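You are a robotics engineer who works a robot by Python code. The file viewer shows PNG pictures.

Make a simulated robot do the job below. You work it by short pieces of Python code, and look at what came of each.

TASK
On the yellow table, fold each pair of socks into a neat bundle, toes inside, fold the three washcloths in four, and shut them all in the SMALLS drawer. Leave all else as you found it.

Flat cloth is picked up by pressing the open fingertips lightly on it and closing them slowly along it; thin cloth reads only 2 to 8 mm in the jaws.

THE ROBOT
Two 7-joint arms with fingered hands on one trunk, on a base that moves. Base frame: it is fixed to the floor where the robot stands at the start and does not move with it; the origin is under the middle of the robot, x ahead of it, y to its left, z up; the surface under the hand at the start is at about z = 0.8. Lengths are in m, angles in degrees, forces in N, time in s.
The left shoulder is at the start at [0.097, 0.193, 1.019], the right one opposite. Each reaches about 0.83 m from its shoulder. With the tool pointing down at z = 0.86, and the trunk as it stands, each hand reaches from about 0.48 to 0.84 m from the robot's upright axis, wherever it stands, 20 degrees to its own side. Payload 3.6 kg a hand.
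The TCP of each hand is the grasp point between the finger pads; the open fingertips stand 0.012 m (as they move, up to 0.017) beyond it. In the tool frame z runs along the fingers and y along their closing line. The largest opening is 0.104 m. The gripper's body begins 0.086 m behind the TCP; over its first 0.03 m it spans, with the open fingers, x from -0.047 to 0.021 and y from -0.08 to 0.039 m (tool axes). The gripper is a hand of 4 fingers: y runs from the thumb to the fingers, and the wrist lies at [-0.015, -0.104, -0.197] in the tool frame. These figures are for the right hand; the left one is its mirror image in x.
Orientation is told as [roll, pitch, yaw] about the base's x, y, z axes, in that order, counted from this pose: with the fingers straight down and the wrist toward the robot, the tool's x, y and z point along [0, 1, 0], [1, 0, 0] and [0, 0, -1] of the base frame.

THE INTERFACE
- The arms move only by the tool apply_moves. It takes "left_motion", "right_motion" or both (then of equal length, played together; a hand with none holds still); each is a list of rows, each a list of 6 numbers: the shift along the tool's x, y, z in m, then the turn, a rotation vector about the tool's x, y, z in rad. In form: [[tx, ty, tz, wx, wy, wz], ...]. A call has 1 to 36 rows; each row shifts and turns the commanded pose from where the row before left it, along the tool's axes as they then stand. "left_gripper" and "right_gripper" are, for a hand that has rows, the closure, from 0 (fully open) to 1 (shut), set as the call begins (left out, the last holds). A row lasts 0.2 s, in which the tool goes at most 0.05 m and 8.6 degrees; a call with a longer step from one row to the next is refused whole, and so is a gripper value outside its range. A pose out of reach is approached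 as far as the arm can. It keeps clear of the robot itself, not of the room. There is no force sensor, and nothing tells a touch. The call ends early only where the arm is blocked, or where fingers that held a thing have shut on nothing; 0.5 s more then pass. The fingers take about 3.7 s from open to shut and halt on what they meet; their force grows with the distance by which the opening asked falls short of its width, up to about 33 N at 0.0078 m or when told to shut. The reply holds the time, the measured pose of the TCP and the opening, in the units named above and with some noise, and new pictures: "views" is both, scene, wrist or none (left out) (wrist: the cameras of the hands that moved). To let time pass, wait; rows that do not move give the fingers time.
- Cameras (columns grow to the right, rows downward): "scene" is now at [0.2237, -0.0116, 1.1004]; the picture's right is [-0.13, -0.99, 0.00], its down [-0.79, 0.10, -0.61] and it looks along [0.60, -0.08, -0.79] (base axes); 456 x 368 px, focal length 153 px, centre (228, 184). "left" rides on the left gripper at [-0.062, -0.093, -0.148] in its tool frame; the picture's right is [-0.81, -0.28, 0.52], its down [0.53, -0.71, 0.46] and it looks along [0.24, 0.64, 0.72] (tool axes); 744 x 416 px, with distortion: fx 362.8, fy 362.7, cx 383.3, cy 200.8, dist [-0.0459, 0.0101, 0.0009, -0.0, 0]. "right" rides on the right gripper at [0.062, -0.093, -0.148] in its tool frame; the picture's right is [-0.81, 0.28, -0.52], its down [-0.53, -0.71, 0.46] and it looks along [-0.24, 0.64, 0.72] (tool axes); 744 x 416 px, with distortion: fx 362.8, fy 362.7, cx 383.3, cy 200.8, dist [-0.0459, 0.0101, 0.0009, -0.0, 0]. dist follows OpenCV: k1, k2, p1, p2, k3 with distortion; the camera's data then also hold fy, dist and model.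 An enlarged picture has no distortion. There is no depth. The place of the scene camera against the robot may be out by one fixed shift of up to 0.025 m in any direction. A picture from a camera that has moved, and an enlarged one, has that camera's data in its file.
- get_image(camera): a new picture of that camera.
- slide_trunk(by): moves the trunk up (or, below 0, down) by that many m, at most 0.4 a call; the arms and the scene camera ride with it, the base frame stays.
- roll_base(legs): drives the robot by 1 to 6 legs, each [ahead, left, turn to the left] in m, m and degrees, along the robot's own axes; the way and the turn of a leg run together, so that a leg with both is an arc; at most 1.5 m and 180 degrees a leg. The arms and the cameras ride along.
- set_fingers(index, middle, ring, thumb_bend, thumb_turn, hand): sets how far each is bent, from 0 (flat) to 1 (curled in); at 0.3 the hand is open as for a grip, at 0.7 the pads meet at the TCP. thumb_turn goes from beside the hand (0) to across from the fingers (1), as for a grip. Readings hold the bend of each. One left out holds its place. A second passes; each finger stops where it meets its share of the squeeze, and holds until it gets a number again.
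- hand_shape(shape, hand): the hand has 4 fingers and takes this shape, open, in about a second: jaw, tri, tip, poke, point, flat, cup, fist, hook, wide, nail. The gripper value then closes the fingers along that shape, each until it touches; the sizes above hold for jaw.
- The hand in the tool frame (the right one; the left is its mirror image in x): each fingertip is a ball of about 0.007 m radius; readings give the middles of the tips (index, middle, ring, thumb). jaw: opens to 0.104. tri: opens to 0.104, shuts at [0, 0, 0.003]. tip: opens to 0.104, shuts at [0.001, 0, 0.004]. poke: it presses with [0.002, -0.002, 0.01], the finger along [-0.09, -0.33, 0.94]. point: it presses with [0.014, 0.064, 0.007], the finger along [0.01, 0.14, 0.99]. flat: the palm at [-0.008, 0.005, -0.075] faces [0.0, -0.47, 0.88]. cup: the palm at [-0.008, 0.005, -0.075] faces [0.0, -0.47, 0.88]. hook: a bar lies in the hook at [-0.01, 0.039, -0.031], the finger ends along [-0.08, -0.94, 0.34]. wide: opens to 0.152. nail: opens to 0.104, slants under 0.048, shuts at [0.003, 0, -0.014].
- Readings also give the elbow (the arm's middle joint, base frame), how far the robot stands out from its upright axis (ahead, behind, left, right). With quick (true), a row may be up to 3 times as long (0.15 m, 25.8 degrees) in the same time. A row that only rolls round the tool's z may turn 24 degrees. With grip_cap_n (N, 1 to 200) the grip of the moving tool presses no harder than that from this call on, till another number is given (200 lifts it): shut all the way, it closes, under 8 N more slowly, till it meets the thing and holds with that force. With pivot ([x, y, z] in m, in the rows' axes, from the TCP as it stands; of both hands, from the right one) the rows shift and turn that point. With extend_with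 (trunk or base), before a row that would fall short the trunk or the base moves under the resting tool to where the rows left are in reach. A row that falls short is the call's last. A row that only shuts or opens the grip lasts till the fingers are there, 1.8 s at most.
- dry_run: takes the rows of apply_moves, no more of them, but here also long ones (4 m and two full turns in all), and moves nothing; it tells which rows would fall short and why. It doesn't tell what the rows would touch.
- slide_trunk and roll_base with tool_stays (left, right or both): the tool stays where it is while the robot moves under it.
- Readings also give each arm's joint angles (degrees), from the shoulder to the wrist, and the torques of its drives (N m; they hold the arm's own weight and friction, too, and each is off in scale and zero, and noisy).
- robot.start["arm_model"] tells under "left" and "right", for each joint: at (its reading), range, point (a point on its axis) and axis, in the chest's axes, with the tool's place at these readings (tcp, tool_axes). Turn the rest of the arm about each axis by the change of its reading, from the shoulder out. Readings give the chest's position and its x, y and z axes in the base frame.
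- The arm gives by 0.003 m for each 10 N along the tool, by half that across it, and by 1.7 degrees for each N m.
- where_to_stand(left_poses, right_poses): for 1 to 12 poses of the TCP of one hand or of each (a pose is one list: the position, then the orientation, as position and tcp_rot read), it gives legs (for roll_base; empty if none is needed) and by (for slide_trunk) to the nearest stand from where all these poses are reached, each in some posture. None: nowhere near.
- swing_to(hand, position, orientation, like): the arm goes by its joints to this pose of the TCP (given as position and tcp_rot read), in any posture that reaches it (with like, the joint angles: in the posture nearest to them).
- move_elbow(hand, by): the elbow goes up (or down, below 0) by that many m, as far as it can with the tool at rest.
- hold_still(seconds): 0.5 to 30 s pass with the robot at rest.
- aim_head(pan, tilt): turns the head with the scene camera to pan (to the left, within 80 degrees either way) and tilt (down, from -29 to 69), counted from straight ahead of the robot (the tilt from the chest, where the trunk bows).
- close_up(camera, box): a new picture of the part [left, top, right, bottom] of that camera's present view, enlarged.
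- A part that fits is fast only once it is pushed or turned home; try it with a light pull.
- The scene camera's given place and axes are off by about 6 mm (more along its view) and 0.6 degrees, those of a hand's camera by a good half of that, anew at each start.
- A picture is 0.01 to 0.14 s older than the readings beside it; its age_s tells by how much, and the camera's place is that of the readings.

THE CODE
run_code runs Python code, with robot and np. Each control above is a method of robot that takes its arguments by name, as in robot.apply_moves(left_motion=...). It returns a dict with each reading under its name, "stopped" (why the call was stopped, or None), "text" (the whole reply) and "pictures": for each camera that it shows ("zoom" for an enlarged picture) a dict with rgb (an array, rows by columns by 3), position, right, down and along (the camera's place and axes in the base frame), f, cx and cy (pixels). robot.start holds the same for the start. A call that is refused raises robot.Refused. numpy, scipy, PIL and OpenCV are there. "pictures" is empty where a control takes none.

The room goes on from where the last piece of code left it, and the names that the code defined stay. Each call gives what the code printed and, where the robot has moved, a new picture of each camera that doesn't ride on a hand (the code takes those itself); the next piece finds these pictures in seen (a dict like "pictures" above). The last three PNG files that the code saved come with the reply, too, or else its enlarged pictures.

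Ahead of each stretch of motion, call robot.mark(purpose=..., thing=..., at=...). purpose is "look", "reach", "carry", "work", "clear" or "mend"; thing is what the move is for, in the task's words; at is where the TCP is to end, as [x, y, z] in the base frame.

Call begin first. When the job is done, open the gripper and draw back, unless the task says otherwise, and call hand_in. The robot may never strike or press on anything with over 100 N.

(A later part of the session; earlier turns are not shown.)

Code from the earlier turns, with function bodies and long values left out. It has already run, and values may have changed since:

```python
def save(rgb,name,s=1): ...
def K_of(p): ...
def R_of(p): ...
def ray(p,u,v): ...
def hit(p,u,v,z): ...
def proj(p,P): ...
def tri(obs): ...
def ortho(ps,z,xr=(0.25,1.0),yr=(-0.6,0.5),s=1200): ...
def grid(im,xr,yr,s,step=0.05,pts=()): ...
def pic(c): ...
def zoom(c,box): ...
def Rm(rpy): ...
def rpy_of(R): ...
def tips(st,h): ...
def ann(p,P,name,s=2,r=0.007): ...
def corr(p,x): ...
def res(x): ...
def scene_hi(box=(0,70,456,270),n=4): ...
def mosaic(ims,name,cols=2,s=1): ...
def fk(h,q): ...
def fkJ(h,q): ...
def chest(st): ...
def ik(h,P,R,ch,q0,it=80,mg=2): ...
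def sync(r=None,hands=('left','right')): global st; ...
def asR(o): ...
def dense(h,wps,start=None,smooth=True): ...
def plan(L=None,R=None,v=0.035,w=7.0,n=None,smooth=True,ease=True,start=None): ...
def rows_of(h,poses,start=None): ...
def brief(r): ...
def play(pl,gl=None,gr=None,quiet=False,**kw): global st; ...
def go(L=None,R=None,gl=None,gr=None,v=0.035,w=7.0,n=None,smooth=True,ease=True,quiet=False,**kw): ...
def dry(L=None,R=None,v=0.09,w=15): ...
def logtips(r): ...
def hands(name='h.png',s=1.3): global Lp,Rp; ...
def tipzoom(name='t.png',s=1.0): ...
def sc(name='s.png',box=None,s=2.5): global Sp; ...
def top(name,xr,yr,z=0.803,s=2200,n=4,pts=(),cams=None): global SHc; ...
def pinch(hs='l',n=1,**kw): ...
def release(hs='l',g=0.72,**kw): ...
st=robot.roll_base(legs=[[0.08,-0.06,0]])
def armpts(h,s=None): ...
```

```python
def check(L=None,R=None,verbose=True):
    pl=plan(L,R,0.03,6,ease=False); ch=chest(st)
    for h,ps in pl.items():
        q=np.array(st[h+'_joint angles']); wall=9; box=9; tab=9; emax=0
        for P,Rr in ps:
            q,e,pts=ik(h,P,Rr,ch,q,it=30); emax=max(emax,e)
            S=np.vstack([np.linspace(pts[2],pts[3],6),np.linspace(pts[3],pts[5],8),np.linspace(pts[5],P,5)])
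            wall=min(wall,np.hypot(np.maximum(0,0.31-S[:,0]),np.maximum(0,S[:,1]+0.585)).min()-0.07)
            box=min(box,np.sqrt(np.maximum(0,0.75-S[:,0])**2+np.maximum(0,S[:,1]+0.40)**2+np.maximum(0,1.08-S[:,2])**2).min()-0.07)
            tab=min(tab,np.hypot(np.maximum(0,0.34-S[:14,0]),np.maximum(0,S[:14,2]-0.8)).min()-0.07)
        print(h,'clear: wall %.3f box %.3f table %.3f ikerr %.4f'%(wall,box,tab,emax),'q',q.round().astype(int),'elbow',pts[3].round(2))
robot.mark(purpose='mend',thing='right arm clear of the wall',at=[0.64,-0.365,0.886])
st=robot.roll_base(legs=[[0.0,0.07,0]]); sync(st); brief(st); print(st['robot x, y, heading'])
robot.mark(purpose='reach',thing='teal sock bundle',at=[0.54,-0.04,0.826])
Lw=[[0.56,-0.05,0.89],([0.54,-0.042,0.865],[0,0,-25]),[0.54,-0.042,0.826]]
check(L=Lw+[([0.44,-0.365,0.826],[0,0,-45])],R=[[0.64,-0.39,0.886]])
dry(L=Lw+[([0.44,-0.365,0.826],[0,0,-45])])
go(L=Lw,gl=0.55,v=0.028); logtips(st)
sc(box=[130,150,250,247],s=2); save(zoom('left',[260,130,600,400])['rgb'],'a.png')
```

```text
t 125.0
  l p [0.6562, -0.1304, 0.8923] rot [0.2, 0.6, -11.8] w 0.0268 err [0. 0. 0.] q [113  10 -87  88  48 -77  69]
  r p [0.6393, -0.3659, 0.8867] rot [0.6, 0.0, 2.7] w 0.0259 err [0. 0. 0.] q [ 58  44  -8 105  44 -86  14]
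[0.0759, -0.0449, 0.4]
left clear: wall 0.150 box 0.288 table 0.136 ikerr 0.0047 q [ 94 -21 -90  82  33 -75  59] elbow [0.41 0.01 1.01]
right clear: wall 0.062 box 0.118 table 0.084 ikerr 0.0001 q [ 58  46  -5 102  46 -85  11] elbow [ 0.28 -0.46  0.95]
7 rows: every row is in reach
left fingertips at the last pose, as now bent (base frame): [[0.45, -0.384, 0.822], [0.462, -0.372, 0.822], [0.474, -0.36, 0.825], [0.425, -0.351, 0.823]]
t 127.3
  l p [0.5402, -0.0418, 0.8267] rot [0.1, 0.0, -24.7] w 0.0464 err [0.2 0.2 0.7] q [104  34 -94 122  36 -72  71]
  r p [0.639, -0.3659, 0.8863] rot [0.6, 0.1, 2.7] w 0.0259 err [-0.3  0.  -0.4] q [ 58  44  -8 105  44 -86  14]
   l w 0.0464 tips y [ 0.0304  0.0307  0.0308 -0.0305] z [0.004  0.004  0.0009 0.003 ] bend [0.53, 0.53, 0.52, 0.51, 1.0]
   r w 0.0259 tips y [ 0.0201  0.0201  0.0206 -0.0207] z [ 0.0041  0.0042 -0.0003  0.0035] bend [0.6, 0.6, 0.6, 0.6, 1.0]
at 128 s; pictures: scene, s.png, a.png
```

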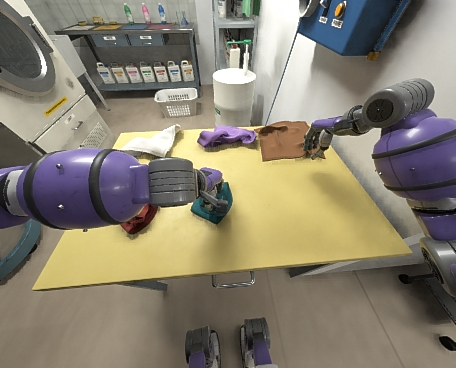

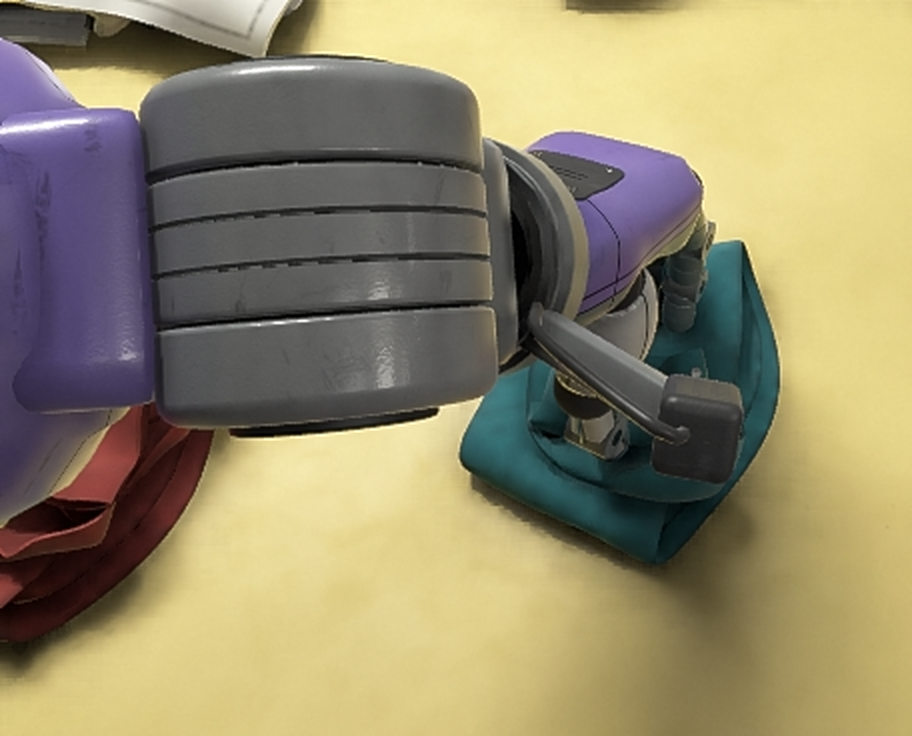

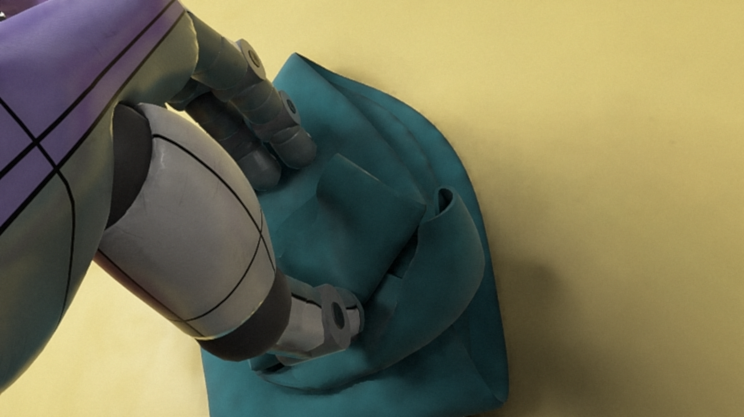

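```python
robot.mark(purpose='carry',thing='teal sock bundle: slide aside',at=[0.445,-0.37,0.822])
go(L=[[0.538,-0.048,0.822],([0.515,-0.13,0.821],[0,0,-30])],v=0.022)
save(zoom('left',[260,130,600,400])['rgb'],'a.png'); sc(box=[160,150,280,247],s=2)
```

```text
t 129.7
  l p [0.5165, -0.1296, 0.8243] rot [0.2, -0.1, -29.7] w 0.0460 err [1.5 0.4 3.3] q [103  18 -94 116  35 -76  73]
  r p [0.6389, -0.3657, 0.8869] rot [0.6, 0.0, 2.7] w 0.0259 err [-0.4  0.2  0.2] q [ 58  44  -8 105  43 -86  14]
at 131 s; pictures: scene, a.png, s.png
```

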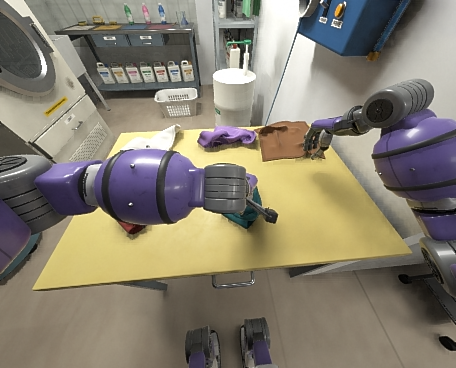

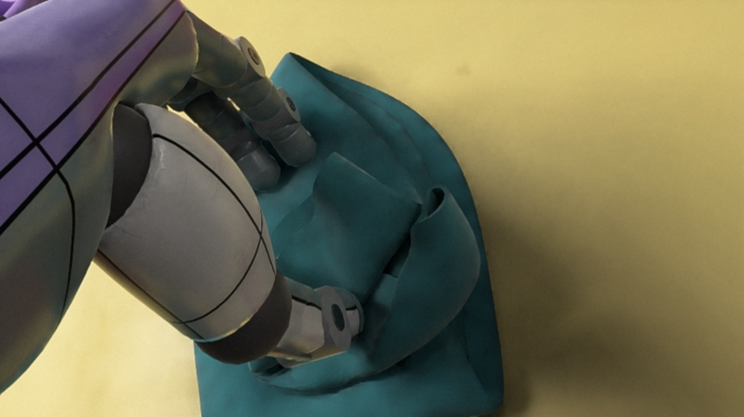

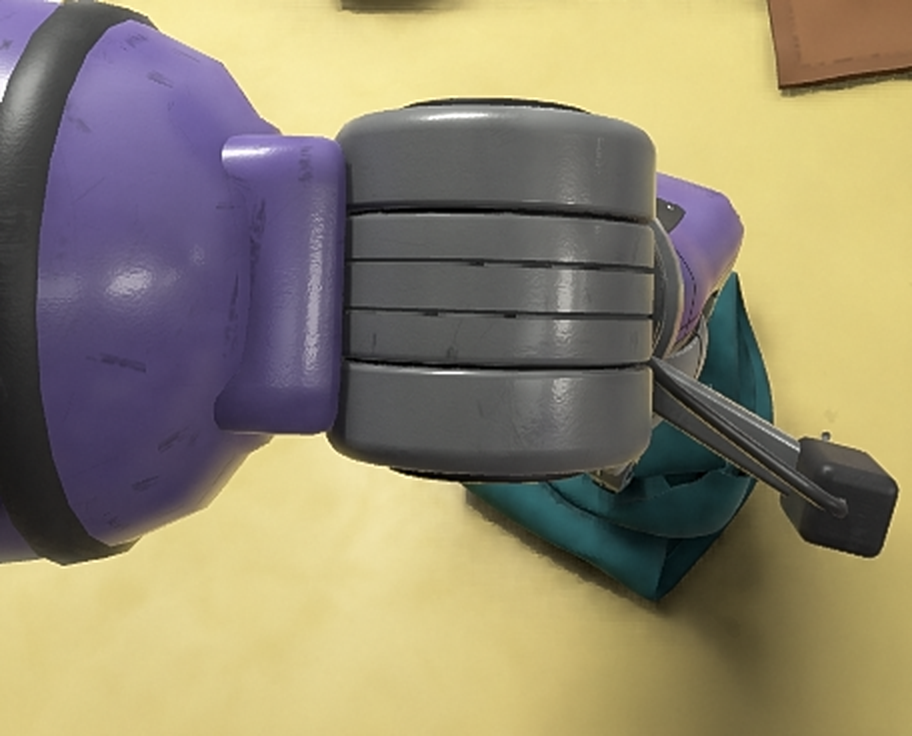

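```python
print('old L corner',hit(Lp,598/1.3,310/1.3,0.803),hit(Rp,153/1.3,(653-540)/1.3,0.803))
go(L=[([0.445,-0.365,0.8225],[0,0,-45])],v=0.03,quiet=True)
robot.mark(purpose='reach',thing='brown washcloth: near corners',at=[0.69,-0.255,0.86])
Lw=[[0.446,-0.362,0.87],[0.55,-0.28,0.895],([0.675,-0.24,0.875],[0,0,-15])]; Rw=[[0.64,-0.38,0.886],[0.645,-0.42,0.885],([0.655,-0.455,0.875],[0,0,0])]
check(L=Lw+[[0.715,-0.262,0.812]],R=Rw+[[0.695,-0.47,0.812]])
dry(L=Lw+[[0.715,-0.262,0.812]],R=Rw+[[0.695,-0.47,0.812]])
```

```text
old L corner [ 0.69520933 -0.23544264  0.803     ] [ 0.70110838 -0.23867555  0.803     ]
left clear: wall 0.151 box 0.165 table 0.138 ikerr 0.0126 q [106 -21 -90  35  48 -54  53] elbow [0.43 0.01 1.06]
right clear: wall 0.030 box 0.104 table 0.085 ikerr 0.0003 q [ 64  42  -8  74  45 -69  -5] elbow [ 0.31 -0.44  0.95]
5 rows: left hand would fall short: row 5 (row 5: joint 2 at its end (1 is at the shoulder); short by 0.015 m and 0.0 degrees; the last pose is in reach with the trunk moved by -0.05 m; with extend_with the robot looks for a place from which the rows are in reach)
left fingertips at the last pose, as now bent (base frame): [[0.743, -0.277, 0.809], [0.748, -0.26, 0.809], [0.752, -0.244, 0.813], [0.685, -0.255, 0.81]]
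right fingertips at the last pose, as now bent (base frame): [[0.715, -0.464, 0.808], [0.715, -0.481, 0.808], [0.715, -0.498, 0.811], [0.674, -0.47, 0.809]]
at 135 s; pictures: scene
```

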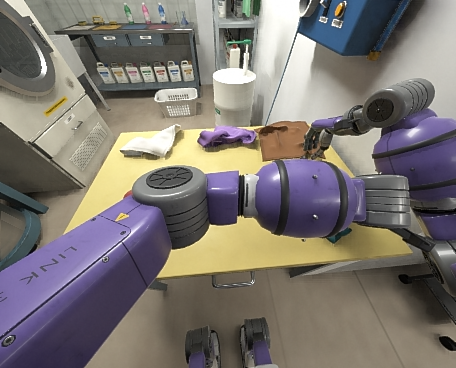

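```python
for o in ([0,-6,-15],[0,-6,-25],[0,-5,-20]):
    print(o); dry(L=Lw+[([0.712,-0.26,0.813],o)],R=Rw+[[0.695,-0.47,0.812]])
```

```text
[0, -6, -15]
5 rows: every row is in reach
left fingertips at the last pose, as now bent (base frame): [[0.739, -0.276, 0.813], [0.744, -0.257, 0.813], [0.749, -0.243, 0.817], [0.682, -0.253, 0.807]]
right fingertips at the last pose, as now bent (base frame): [[0.715, -0.464, 0.808], [0.715, -0.481, 0.808], [0.715, -0.498, 0.812], [0.674, -0.47, 0.809]]
[0, -6, -25]
5 rows: every row is in reach
left fingertips at the last pose, as now bent (base frame): [[0.737, -0.28, 0.813], [0.745, -0.263, 0.813], [0.751, -0.25, 0.817], [0.684, -0.248, 0.807]]
right fingertips at the last pose, as now bent (base frame): [[0.715, -0.464, 0.808], [0.715, -0.481, 0.808], [0.715, -0.498, 0.812], [0.674, -0.47, 0.809]]
[0, -5, -20]
5 rows: every row is in reach
left fingertips at the last pose, as now bent (base frame): [[0.738, -0.278, 0.812], [0.745, -0.26, 0.812], [0.75, -0.246, 0.816], [0.682, -0.25, 0.808]]
right fingertips at the last pose, as now bent (base frame): [[0.715, -0.464, 0.808], [0.715, -0.481, 0.808], [0.715, -0.498, 0.812], [0.674, -0.47, 0.809]]
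at 135 s; pictures: scene
```

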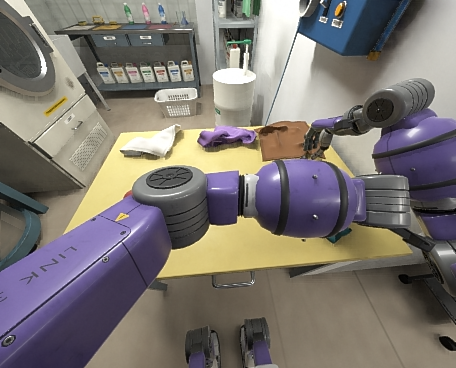

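```python
Lw=[[0.446,-0.362,0.87],[0.55,-0.28,0.895],([0.675,-0.24,0.87],[0,-5,-15])]; Rw=[[0.64,-0.37,0.886],[0.645,-0.41,0.885],([0.655,-0.45,0.87],[0,-3,0])]
go(L=Lw,R=Rw,gl=0.72,gr=0.72); print(st['right_elbow'])
hands()
xr=(0.62,0.82);yr=(-0.56,-0.18)
mosaic([grid(ortho(p,0.804,xr,yr,3000),xr,yr,3000,0.025) for p in (Lp,Rp)],'o.png',1)
```

```text
t 138.3
  l p [0.6754, -0.2404, 0.8704] rot [0.2, -4.9, -15.3] w 0.0295 err [ 0.4 -0.4  0.4] q [107  -9 -85  65  38 -70  64]
  r p [0.6546, -0.4498, 0.8696] rot [-0.1, -2.8, 0.0] w 0.0284 err [-0.4  0.2 -0.4] q [ 55  48  -2  94  47 -76   4]
[0.272, -0.4651, 0.953]
at 138 s; pictures: scene, h.png, o.png
```

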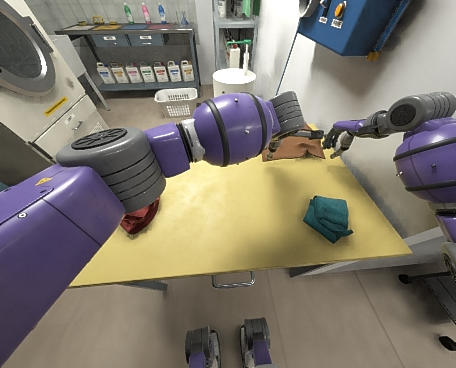

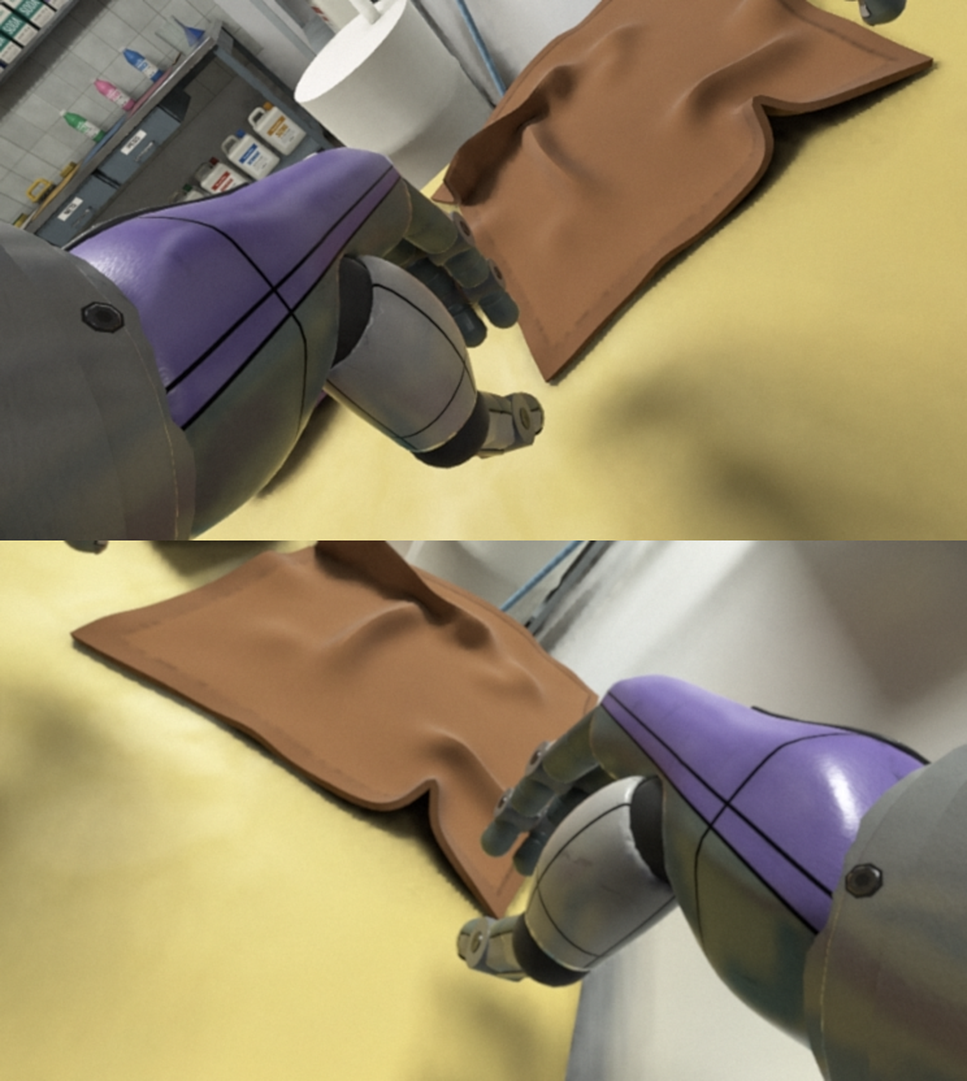

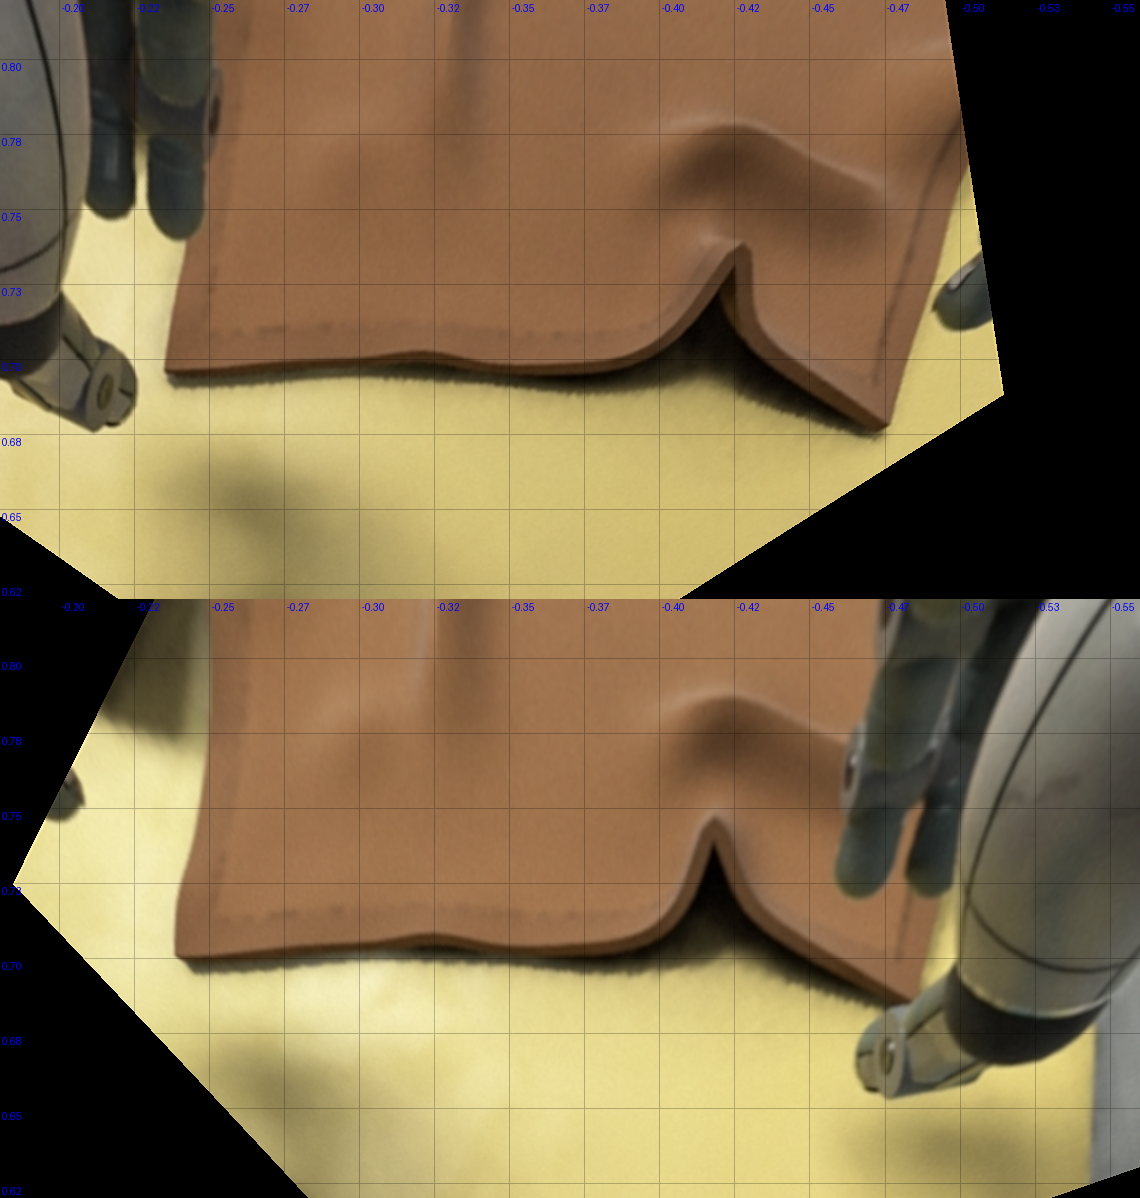

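```python
GL=np.array([0.717,-0.263,0.8]); GR=np.array([0.711,-0.468,0.8])
Lw=[(GL+[-0.008,0.003,0.04],[0,-5,-15]),GL+[0,0,0.012]]; Rw=[(GR+[-0.008,0.003,0.04],[0,-3,-15]),GR+[0,0,0.012]]
check(L=Lw,R=Rw); dry(L=Lw,R=Rw)
robot.mark(purpose='reach',thing='brown washcloth: near corners',at=[0.711,-0.468,0.812])
go(L=Lw,R=Rw,gl=0.76,gr=0.76,v=0.02); logtips(st); print(st['right_elbow'])
tipzoom()
```

```text
left clear: wall 0.252 box 0.167 table 0.129 ikerr 0.0049 q [104 -21 -90  36  41 -52  57] elbow [0.43 0.01 1.05]
right clear: wall 0.047 box 0.095 table 0.074 ikerr 0.0000 q [ 63  39  -9  77  30 -68  14] elbow [ 0.31 -0.43  0.94]
2 rows: every row is in reach
left fingertips at the last pose, as now bent (base frame): [[0.736, -0.275, 0.81], [0.742, -0.259, 0.811], [0.746, -0.243, 0.815], [0.695, -0.258, 0.808]]
right fingertips at the last pose, as now bent (base frame): [[0.733, -0.468, 0.809], [0.73, -0.485, 0.809], [0.725, -0.501, 0.813], [0.69, -0.463, 0.808]]
t 140.0
  l p [0.7156, -0.2637, 0.8151] rot [0.2, -5.0, -15.3] w 0.0241 err [-1.4 -0.7  3.1] q [104 -24 -90  31  43 -52  55]
  r p [0.7109, -0.4683, 0.8143] rot [-0.2, -3.1, -15.0] w 0.0266 err [-0.1 -0.3  2.3] q [ 64  39  -9  77  30 -68  14]
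   l w 0.0241 tips y [ 0.019   0.0199  0.0195 -0.0187] z [0.0047 0.004  0.0004 0.0031] bend [0.6, 0.6, 0.6, 0.6, 1.0]
   r w 0.0266 tips y [ 0.0188  0.0188  0.02   -0.0205] z [ 0.0038  0.0045 -0.0012  0.0026] bend [0.61, 0.61, 0.6, 0.59, 1.0]
[0.316, -0.427, 0.942]
at 140 s; pictures: scene, t.png
```

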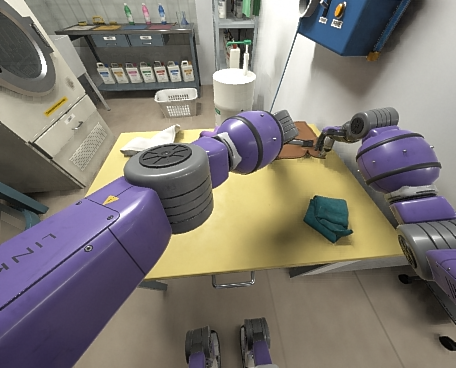

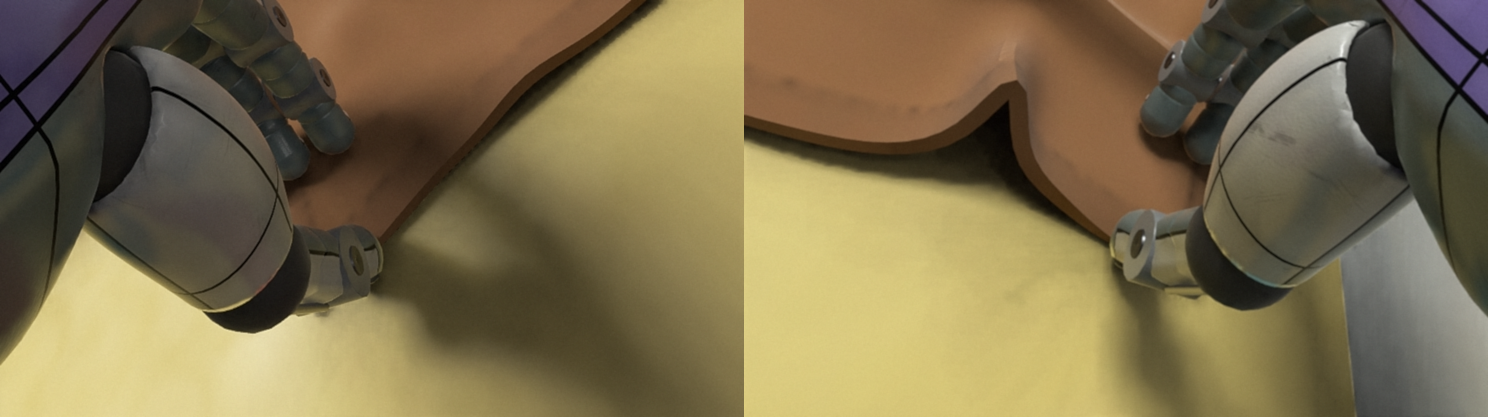

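```python
robot.mark(purpose='work',thing='brown washcloth: pinch the corners',at=[0.711,-0.468,0.812])
go(L=[(GL+[-0.004,0.003,0.0115],[0,-2.5,-15])],R=[(GR+[0,0,0.0115],[0,-1,-15])],n=1,gl=1,gr=1)
pinch('lr')
tipzoom()
```

```text
t 140.7
  l p [0.7153, -0.2634, 0.8157] rot [0.2, -5.0, -15.3] w 0.0057 err [ 2.3 -3.4  4.2] q [105 -23 -90  32  43 -52  55]
  r p [0.7116, -0.4682, 0.8148] rot [0.0, -1.3, -15.1] w 0.0112 err [ 0.6 -0.2  3.3] q [ 66  39 -10  75  31 -70  13]
t 141.8
  l p [0.7158, -0.2626, 0.8142] rot [0.2, -5.1, -15.3] w 0.0000 err [ 2.8 -2.6  2.7] q [104 -23 -90  32  43 -52  55]
  r p [0.7117, -0.4686, 0.8158] rot [0.0, -1.5, -15.1] w 0.0000 err [ 0.7 -0.6  4.3] q [ 66  39  -9  75  31 -70  13]
   l w 0.0 tips y [-0.0022  0.0026  0.001   0.0047] z [ 0.0023  0.0026  0.0004 -0.0004] bend [0.71, 0.71, 0.72, 0.73, 1.0]
   r w 0.0 tips y [ 0.0055  0.0046 -0.0003 -0.0094] z [ 0.0038  0.004  -0.0001  0.0023] bend [0.67, 0.7, 0.72, 0.69, 1.0]
at 142 s; pictures: scene, t.png
```

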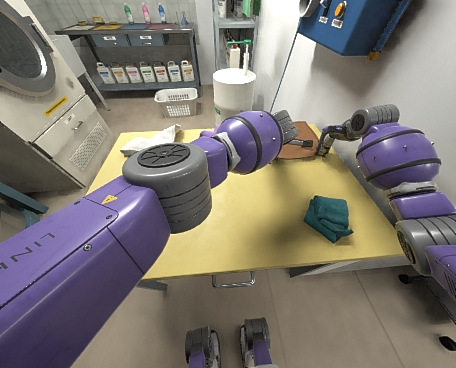

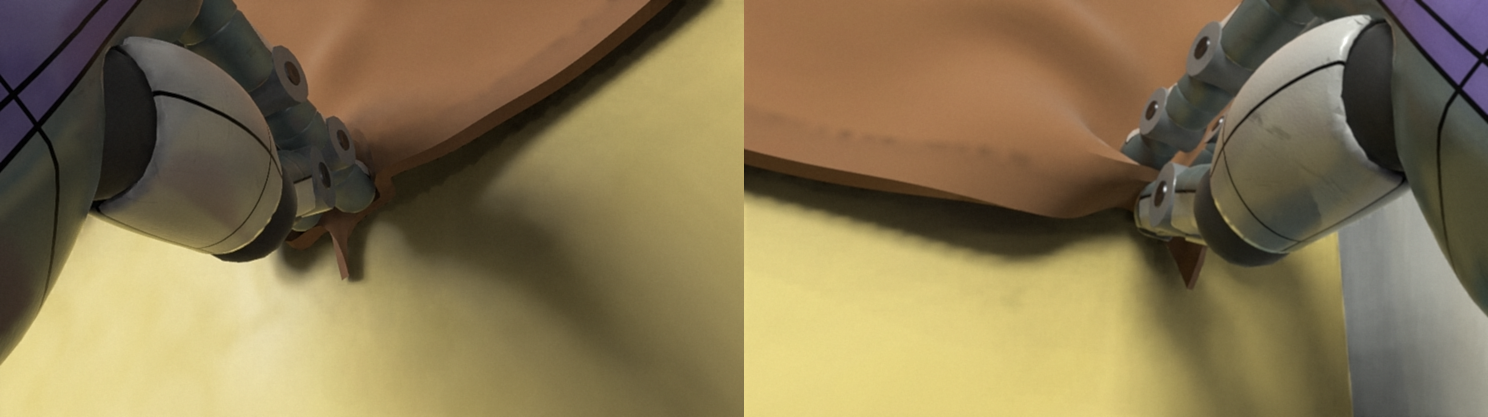

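```python
robot.mark(purpose='carry',thing='brown washcloth to the middle of the table',at=[0.58,-0.32,0.88])
sync(st)
Lw=[[0.70,-0.255,0.85],([0.59,-0.20,0.885],[0,-5,-10])]; Rw=[[0.697,-0.461,0.85],([0.585,-0.407,0.885],[0,-3,-10])]
check(L=Lw,R=Rw)
go(L=Lw,R=Rw,v=0.025); logtips(st)
hands(); sc(box=[200,90,380,235],s=2.2)
```

```text
left clear: wall 0.257 box 0.169 table 0.158 ikerr 0.0001 q [110   0 -90  94  38 -86  85] elbow [0.46 0.13 1.07]
right clear: wall 0.051 box 0.090 table 0.082 ikerr 0.0000 q [ 42  48   5 118  38 -87  26] elbow [ 0.23 -0.47  0.94]
t 144.2
  l p [0.5902, -0.1994, 0.8841] rot [-0.4, -4.5, -9.7] w 0.0000 err [ 0.2  0.6 -0.9] q [109   0 -89  94  37 -86  84]
  r p [0.5848, -0.4066, 0.8821] rot [0.0, -2.4, -10.1] w 0.0000 err [-0.2  0.4 -2.9] q [ 42  48   5 118  38 -87  26]
   l w 0.0 tips y [-0.0005  0.001   0.004   0.0029] z [ 0.0032  0.0028 -0.0009 -0.003 ] bend [0.71, 0.71, 0.71, 0.75, 1.0]
   r w 0.0 tips y [ 0.0042  0.0009 -0.0003 -0.0058] z [ 0.0045  0.0033 -0.0001  0.0023] bend [0.69, 0.72, 0.72, 0.71, 1.0]
at 144 s; pictures: scene, h.png, s.png
```

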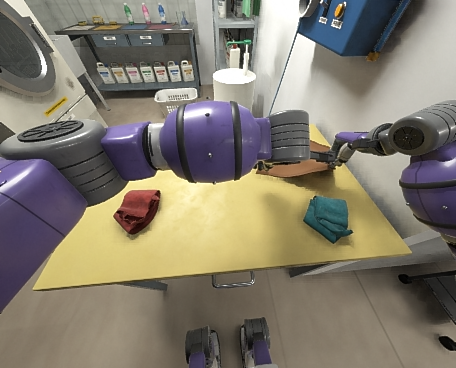

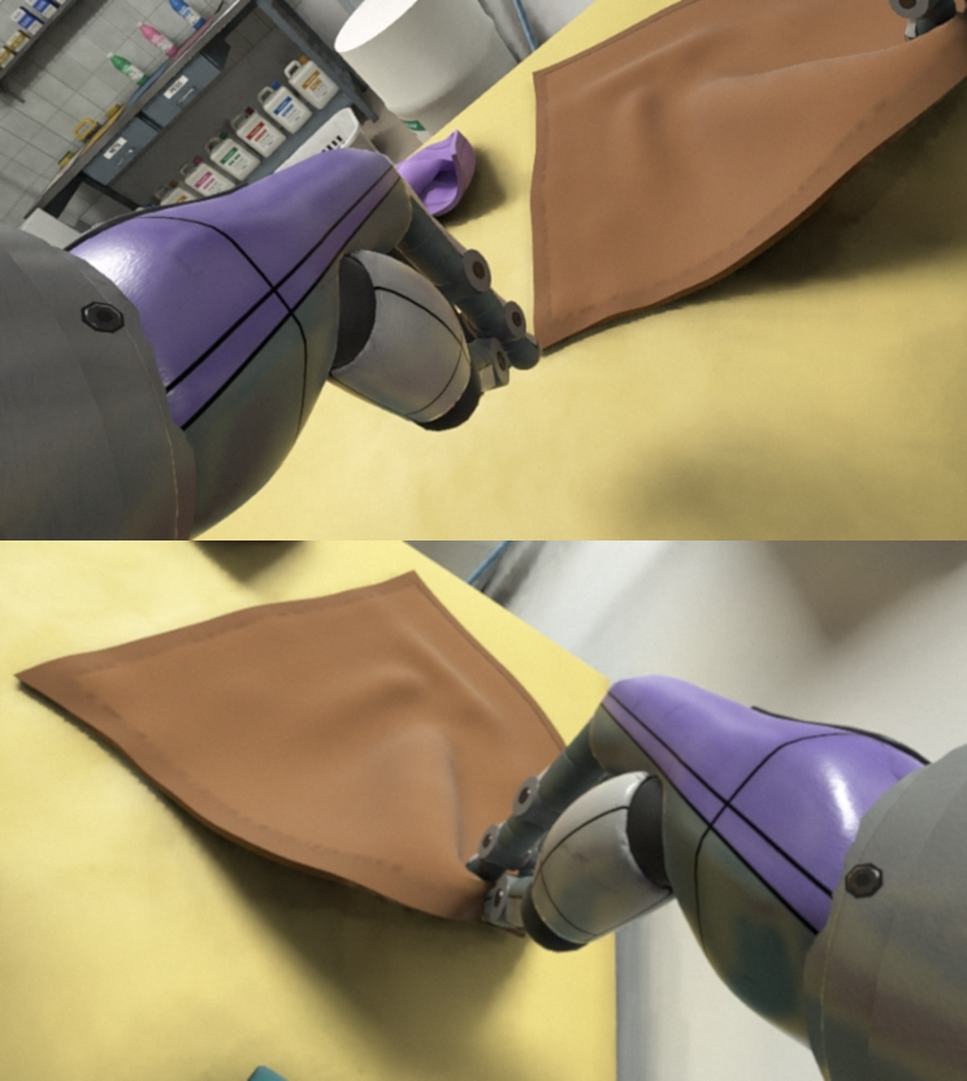

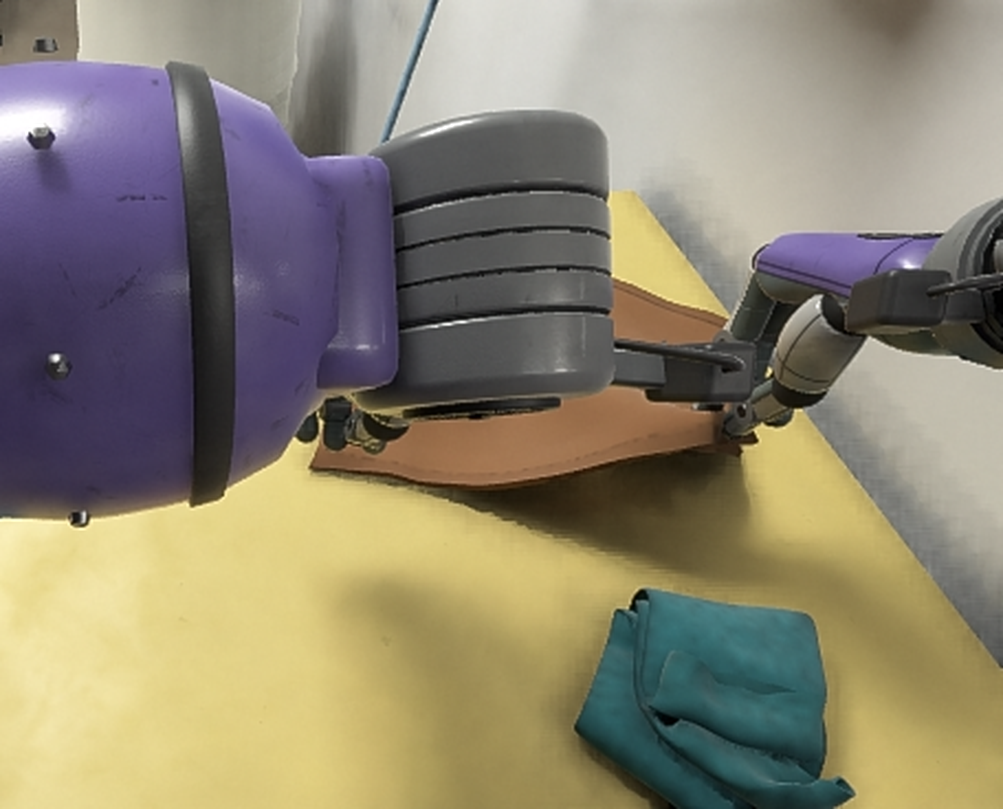

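```python
print(st['left_fingertips'],st['right_fingertips'])
print('corner',hit(Lp,541/1.3,350/1.3,0.803),hit(Rp,16/1.3,(676-540)/1.3,0.803),tri([(Lp,541/1.3,350/1.3),(Rp,16/1.3,(676-540)/1.3)]))
xr=(0.55,0.95);yr=(-0.56,-0.15)
mosaic([grid(ortho(p,0.804,xr,yr,1800),xr,yr,1800,0.05) for p in (Lp,Rp)],'o.png',2)
tipzoom()
```

```text
[[-0.0074, -0.0005, 0.0032], [0.012, 0.001, 0.0028], [0.0278, 0.004, -0.0009], [0.0009, 0.0029, -0.003]] [[0.0069, 0.0042, 0.0045], [-0.0116, 0.0009, 0.0033], [-0.0281, -0.0003, -0.0001], [-0.0055, -0.0058, 0.0023]]
corner [ 0.63768667 -0.19639307  0.803     ] [ 0.64310459 -0.1977081   0.803     ] (array([ 0.64574585, -0.19419596,  0.79521388]), [np.float64(0.002022418945714021), np.float64(0.002022418945713818)])
at 144 s; pictures: o.png, t.png
```

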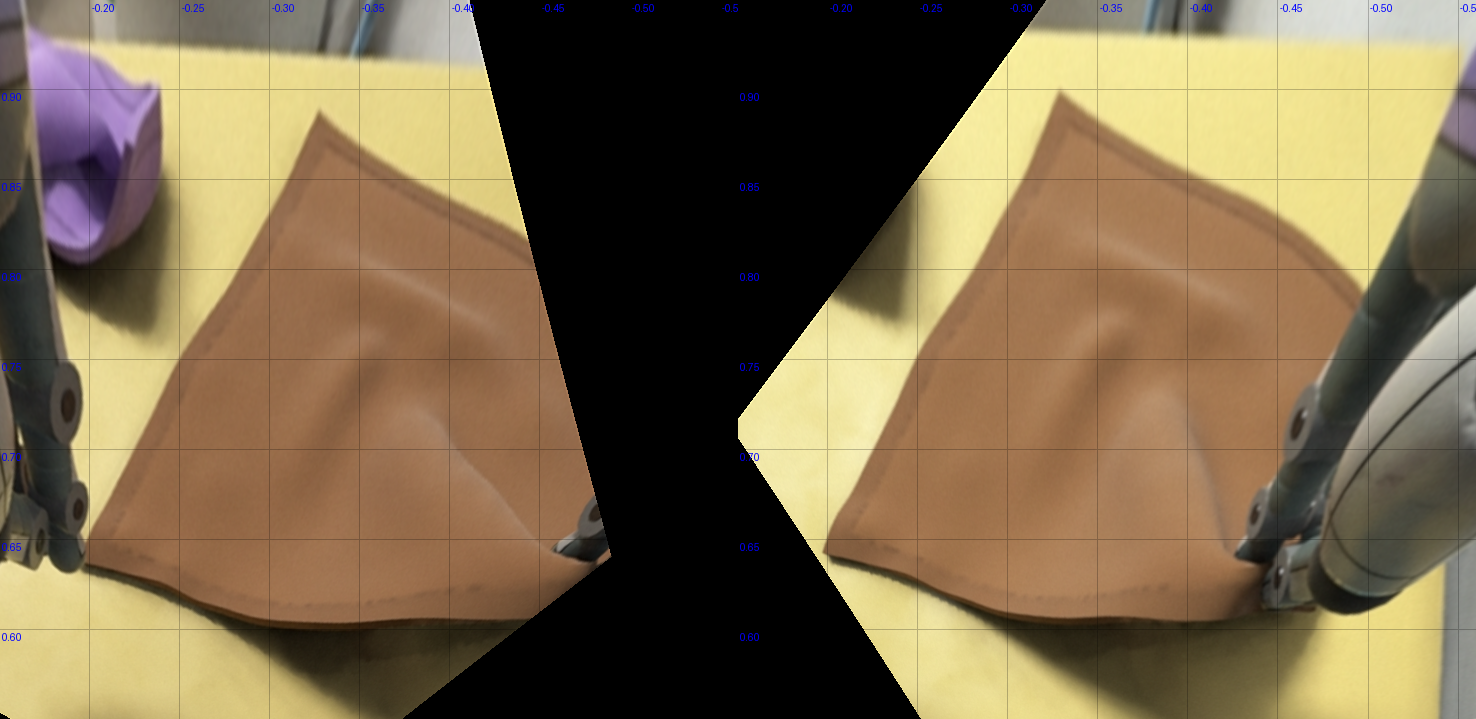

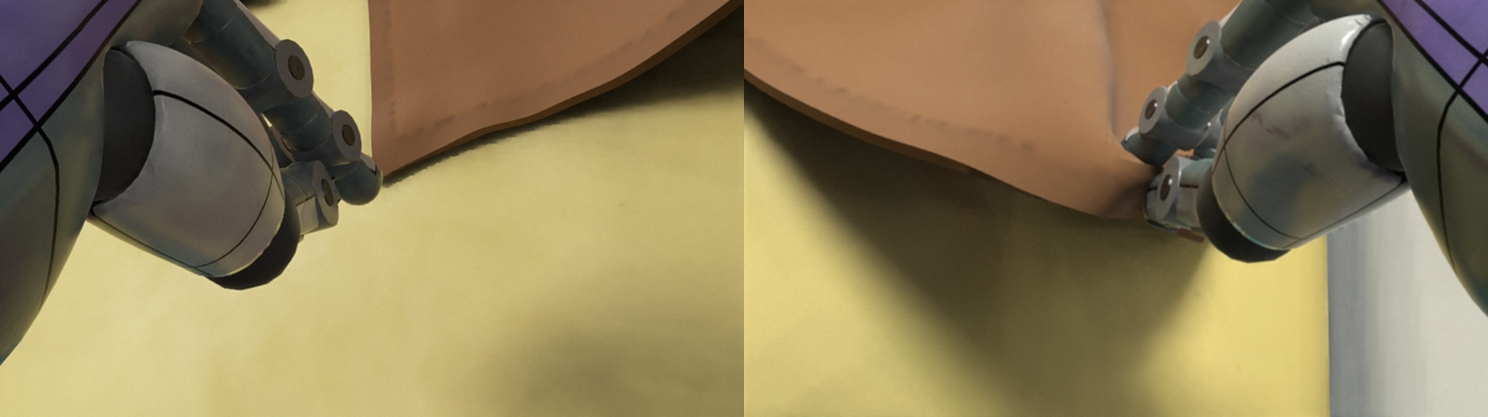

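```python
GL=np.array([0.657,-0.233,0.8])
robot.mark(purpose='mend',thing='brown washcloth: left corner again',at=[0.657,-0.233,0.812])
sync(st)
go(L=[([0.63,-0.22,0.87],[0,-2,-20]),(GL+[0,0,0.04],[0,0,-25]),GL+[0,0,0.012]],gl=0.72,v=0.016); logtips(st)
a=zoom('left',[260,170,560,400])['rgb']
pinch('l',grip_cap_n=9); print(st['left_fingertips'])
mosaic([a,zoom('left',[260,170,560,400])['rgb'],zoom('right',[0,20,200,160])['rgb']],'t.png')
```

```text
t 146.6
  l p [0.6582, -0.2345, 0.8149] rot [0.2, -0.4, -25.0] w 0.0299 err [ 1.2 -1.5  2.9] q [105  -7 -91  64  45 -60  56]
  r p [0.5847, -0.4063, 0.8824] rot [0.0, -2.4, -10.0] w 0.0000 err [-0.1  0.3  0.3] q [ 42  48   5 118  38 -87  26]
   l w 0.0299 tips y [ 0.0211  0.0218  0.0213 -0.0228] z [ 0.0051  0.0035 -0.0004  0.0029] bend [0.6, 0.59, 0.59, 0.58, 1.0]
   r w 0.0 tips y [ 0.0042  0.0009 -0.0003 -0.0058] z [ 0.0045  0.0033 -0.0001  0.0023] bend [0.69, 0.72, 0.72, 0.71, 1.0]
t 148.8
  l p [0.6578, -0.2354, 0.8156] rot [0.2, -0.4, -25.1] w 0.0000 err [ 0.8 -2.4  3.6] q [105  -7 -91  64  45 -60  56]
  r p [0.5845, -0.4064, 0.8823] rot [0.1, -2.4, -10.0] w 0.0000 err [-0.3  0.2  0.2] q [ 42  48   5 118  38 -87  26]
   l w 0.0 tips y [ 0.0012  0.0056  0.0002 -0.0068] z [0.004  0.0035 0.0003 0.0032] bend [0.7, 0.7, 0.72, 0.7, 1.0]
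   r w 0.0 tips y [ 0.0042  0.0009 -0.0003 -0.0058] z [ 0.0045  0.0033 -0.0001  0.0023] bend [0.69, 0.72, 0.72, 0.71, 1.0]
[[-0.0059, 0.0012, 0.004], [0.0109, 0.0056, 0.0035], [0.0281, 0.0002, 0.0003], [-0.0007, -0.0068, 0.0032]]
at 149 s; pictures: scene, t.png
```

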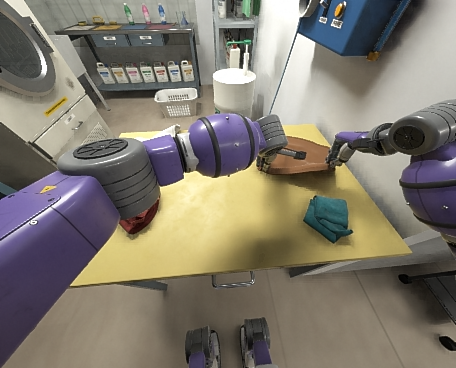

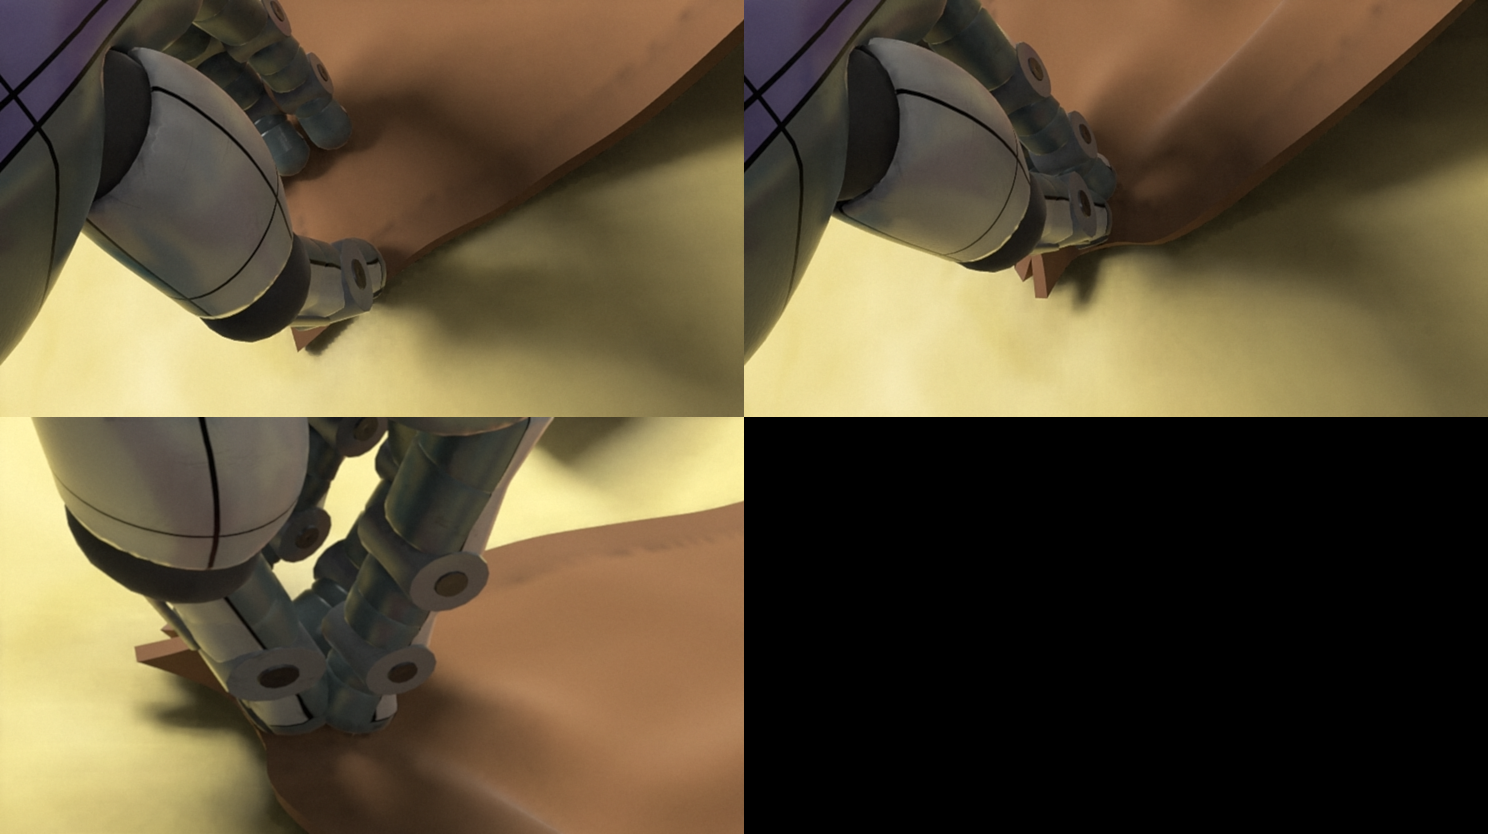

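```python
robot.mark(purpose='carry',thing='brown washcloth to the middle of the table',at=[0.62,-0.2,0.885])
go(L=[[0.655,-0.23,0.845],([0.625,-0.19,0.885],[0,0,-18])],v=0.02); logtips(st)
hands(); tipzoom()
```

```text
t 150.4
  l p [0.6251, -0.191, 0.8852] rot [0.1, -0.2, -18.3] w 0.0000 err [ 0.1 -1.   0.2] q [111   3 -87  86  46 -76  68]
  r p [0.5849, -0.4063, 0.882] rot [0.1, -2.4, -10.0] w 0.0000 err [ 0.1  0.3 -0.1] q [ 42  48   5 118  38 -87  26]
   l w 0.0 tips y [ 0.0022  0.0061  0.0002 -0.0051] z [0.0046 0.0057 0.0003 0.0022] bend [0.7, 0.7, 0.72, 0.7, 1.0]
   r w 0.0 tips y [ 0.0042  0.0009 -0.0003 -0.0058] z [ 0.0045  0.0033 -0.0001  0.0023] bend [0.69, 0.72, 0.72, 0.71, 1.0]
at 151 s; pictures: scene, h.png, t.png
```

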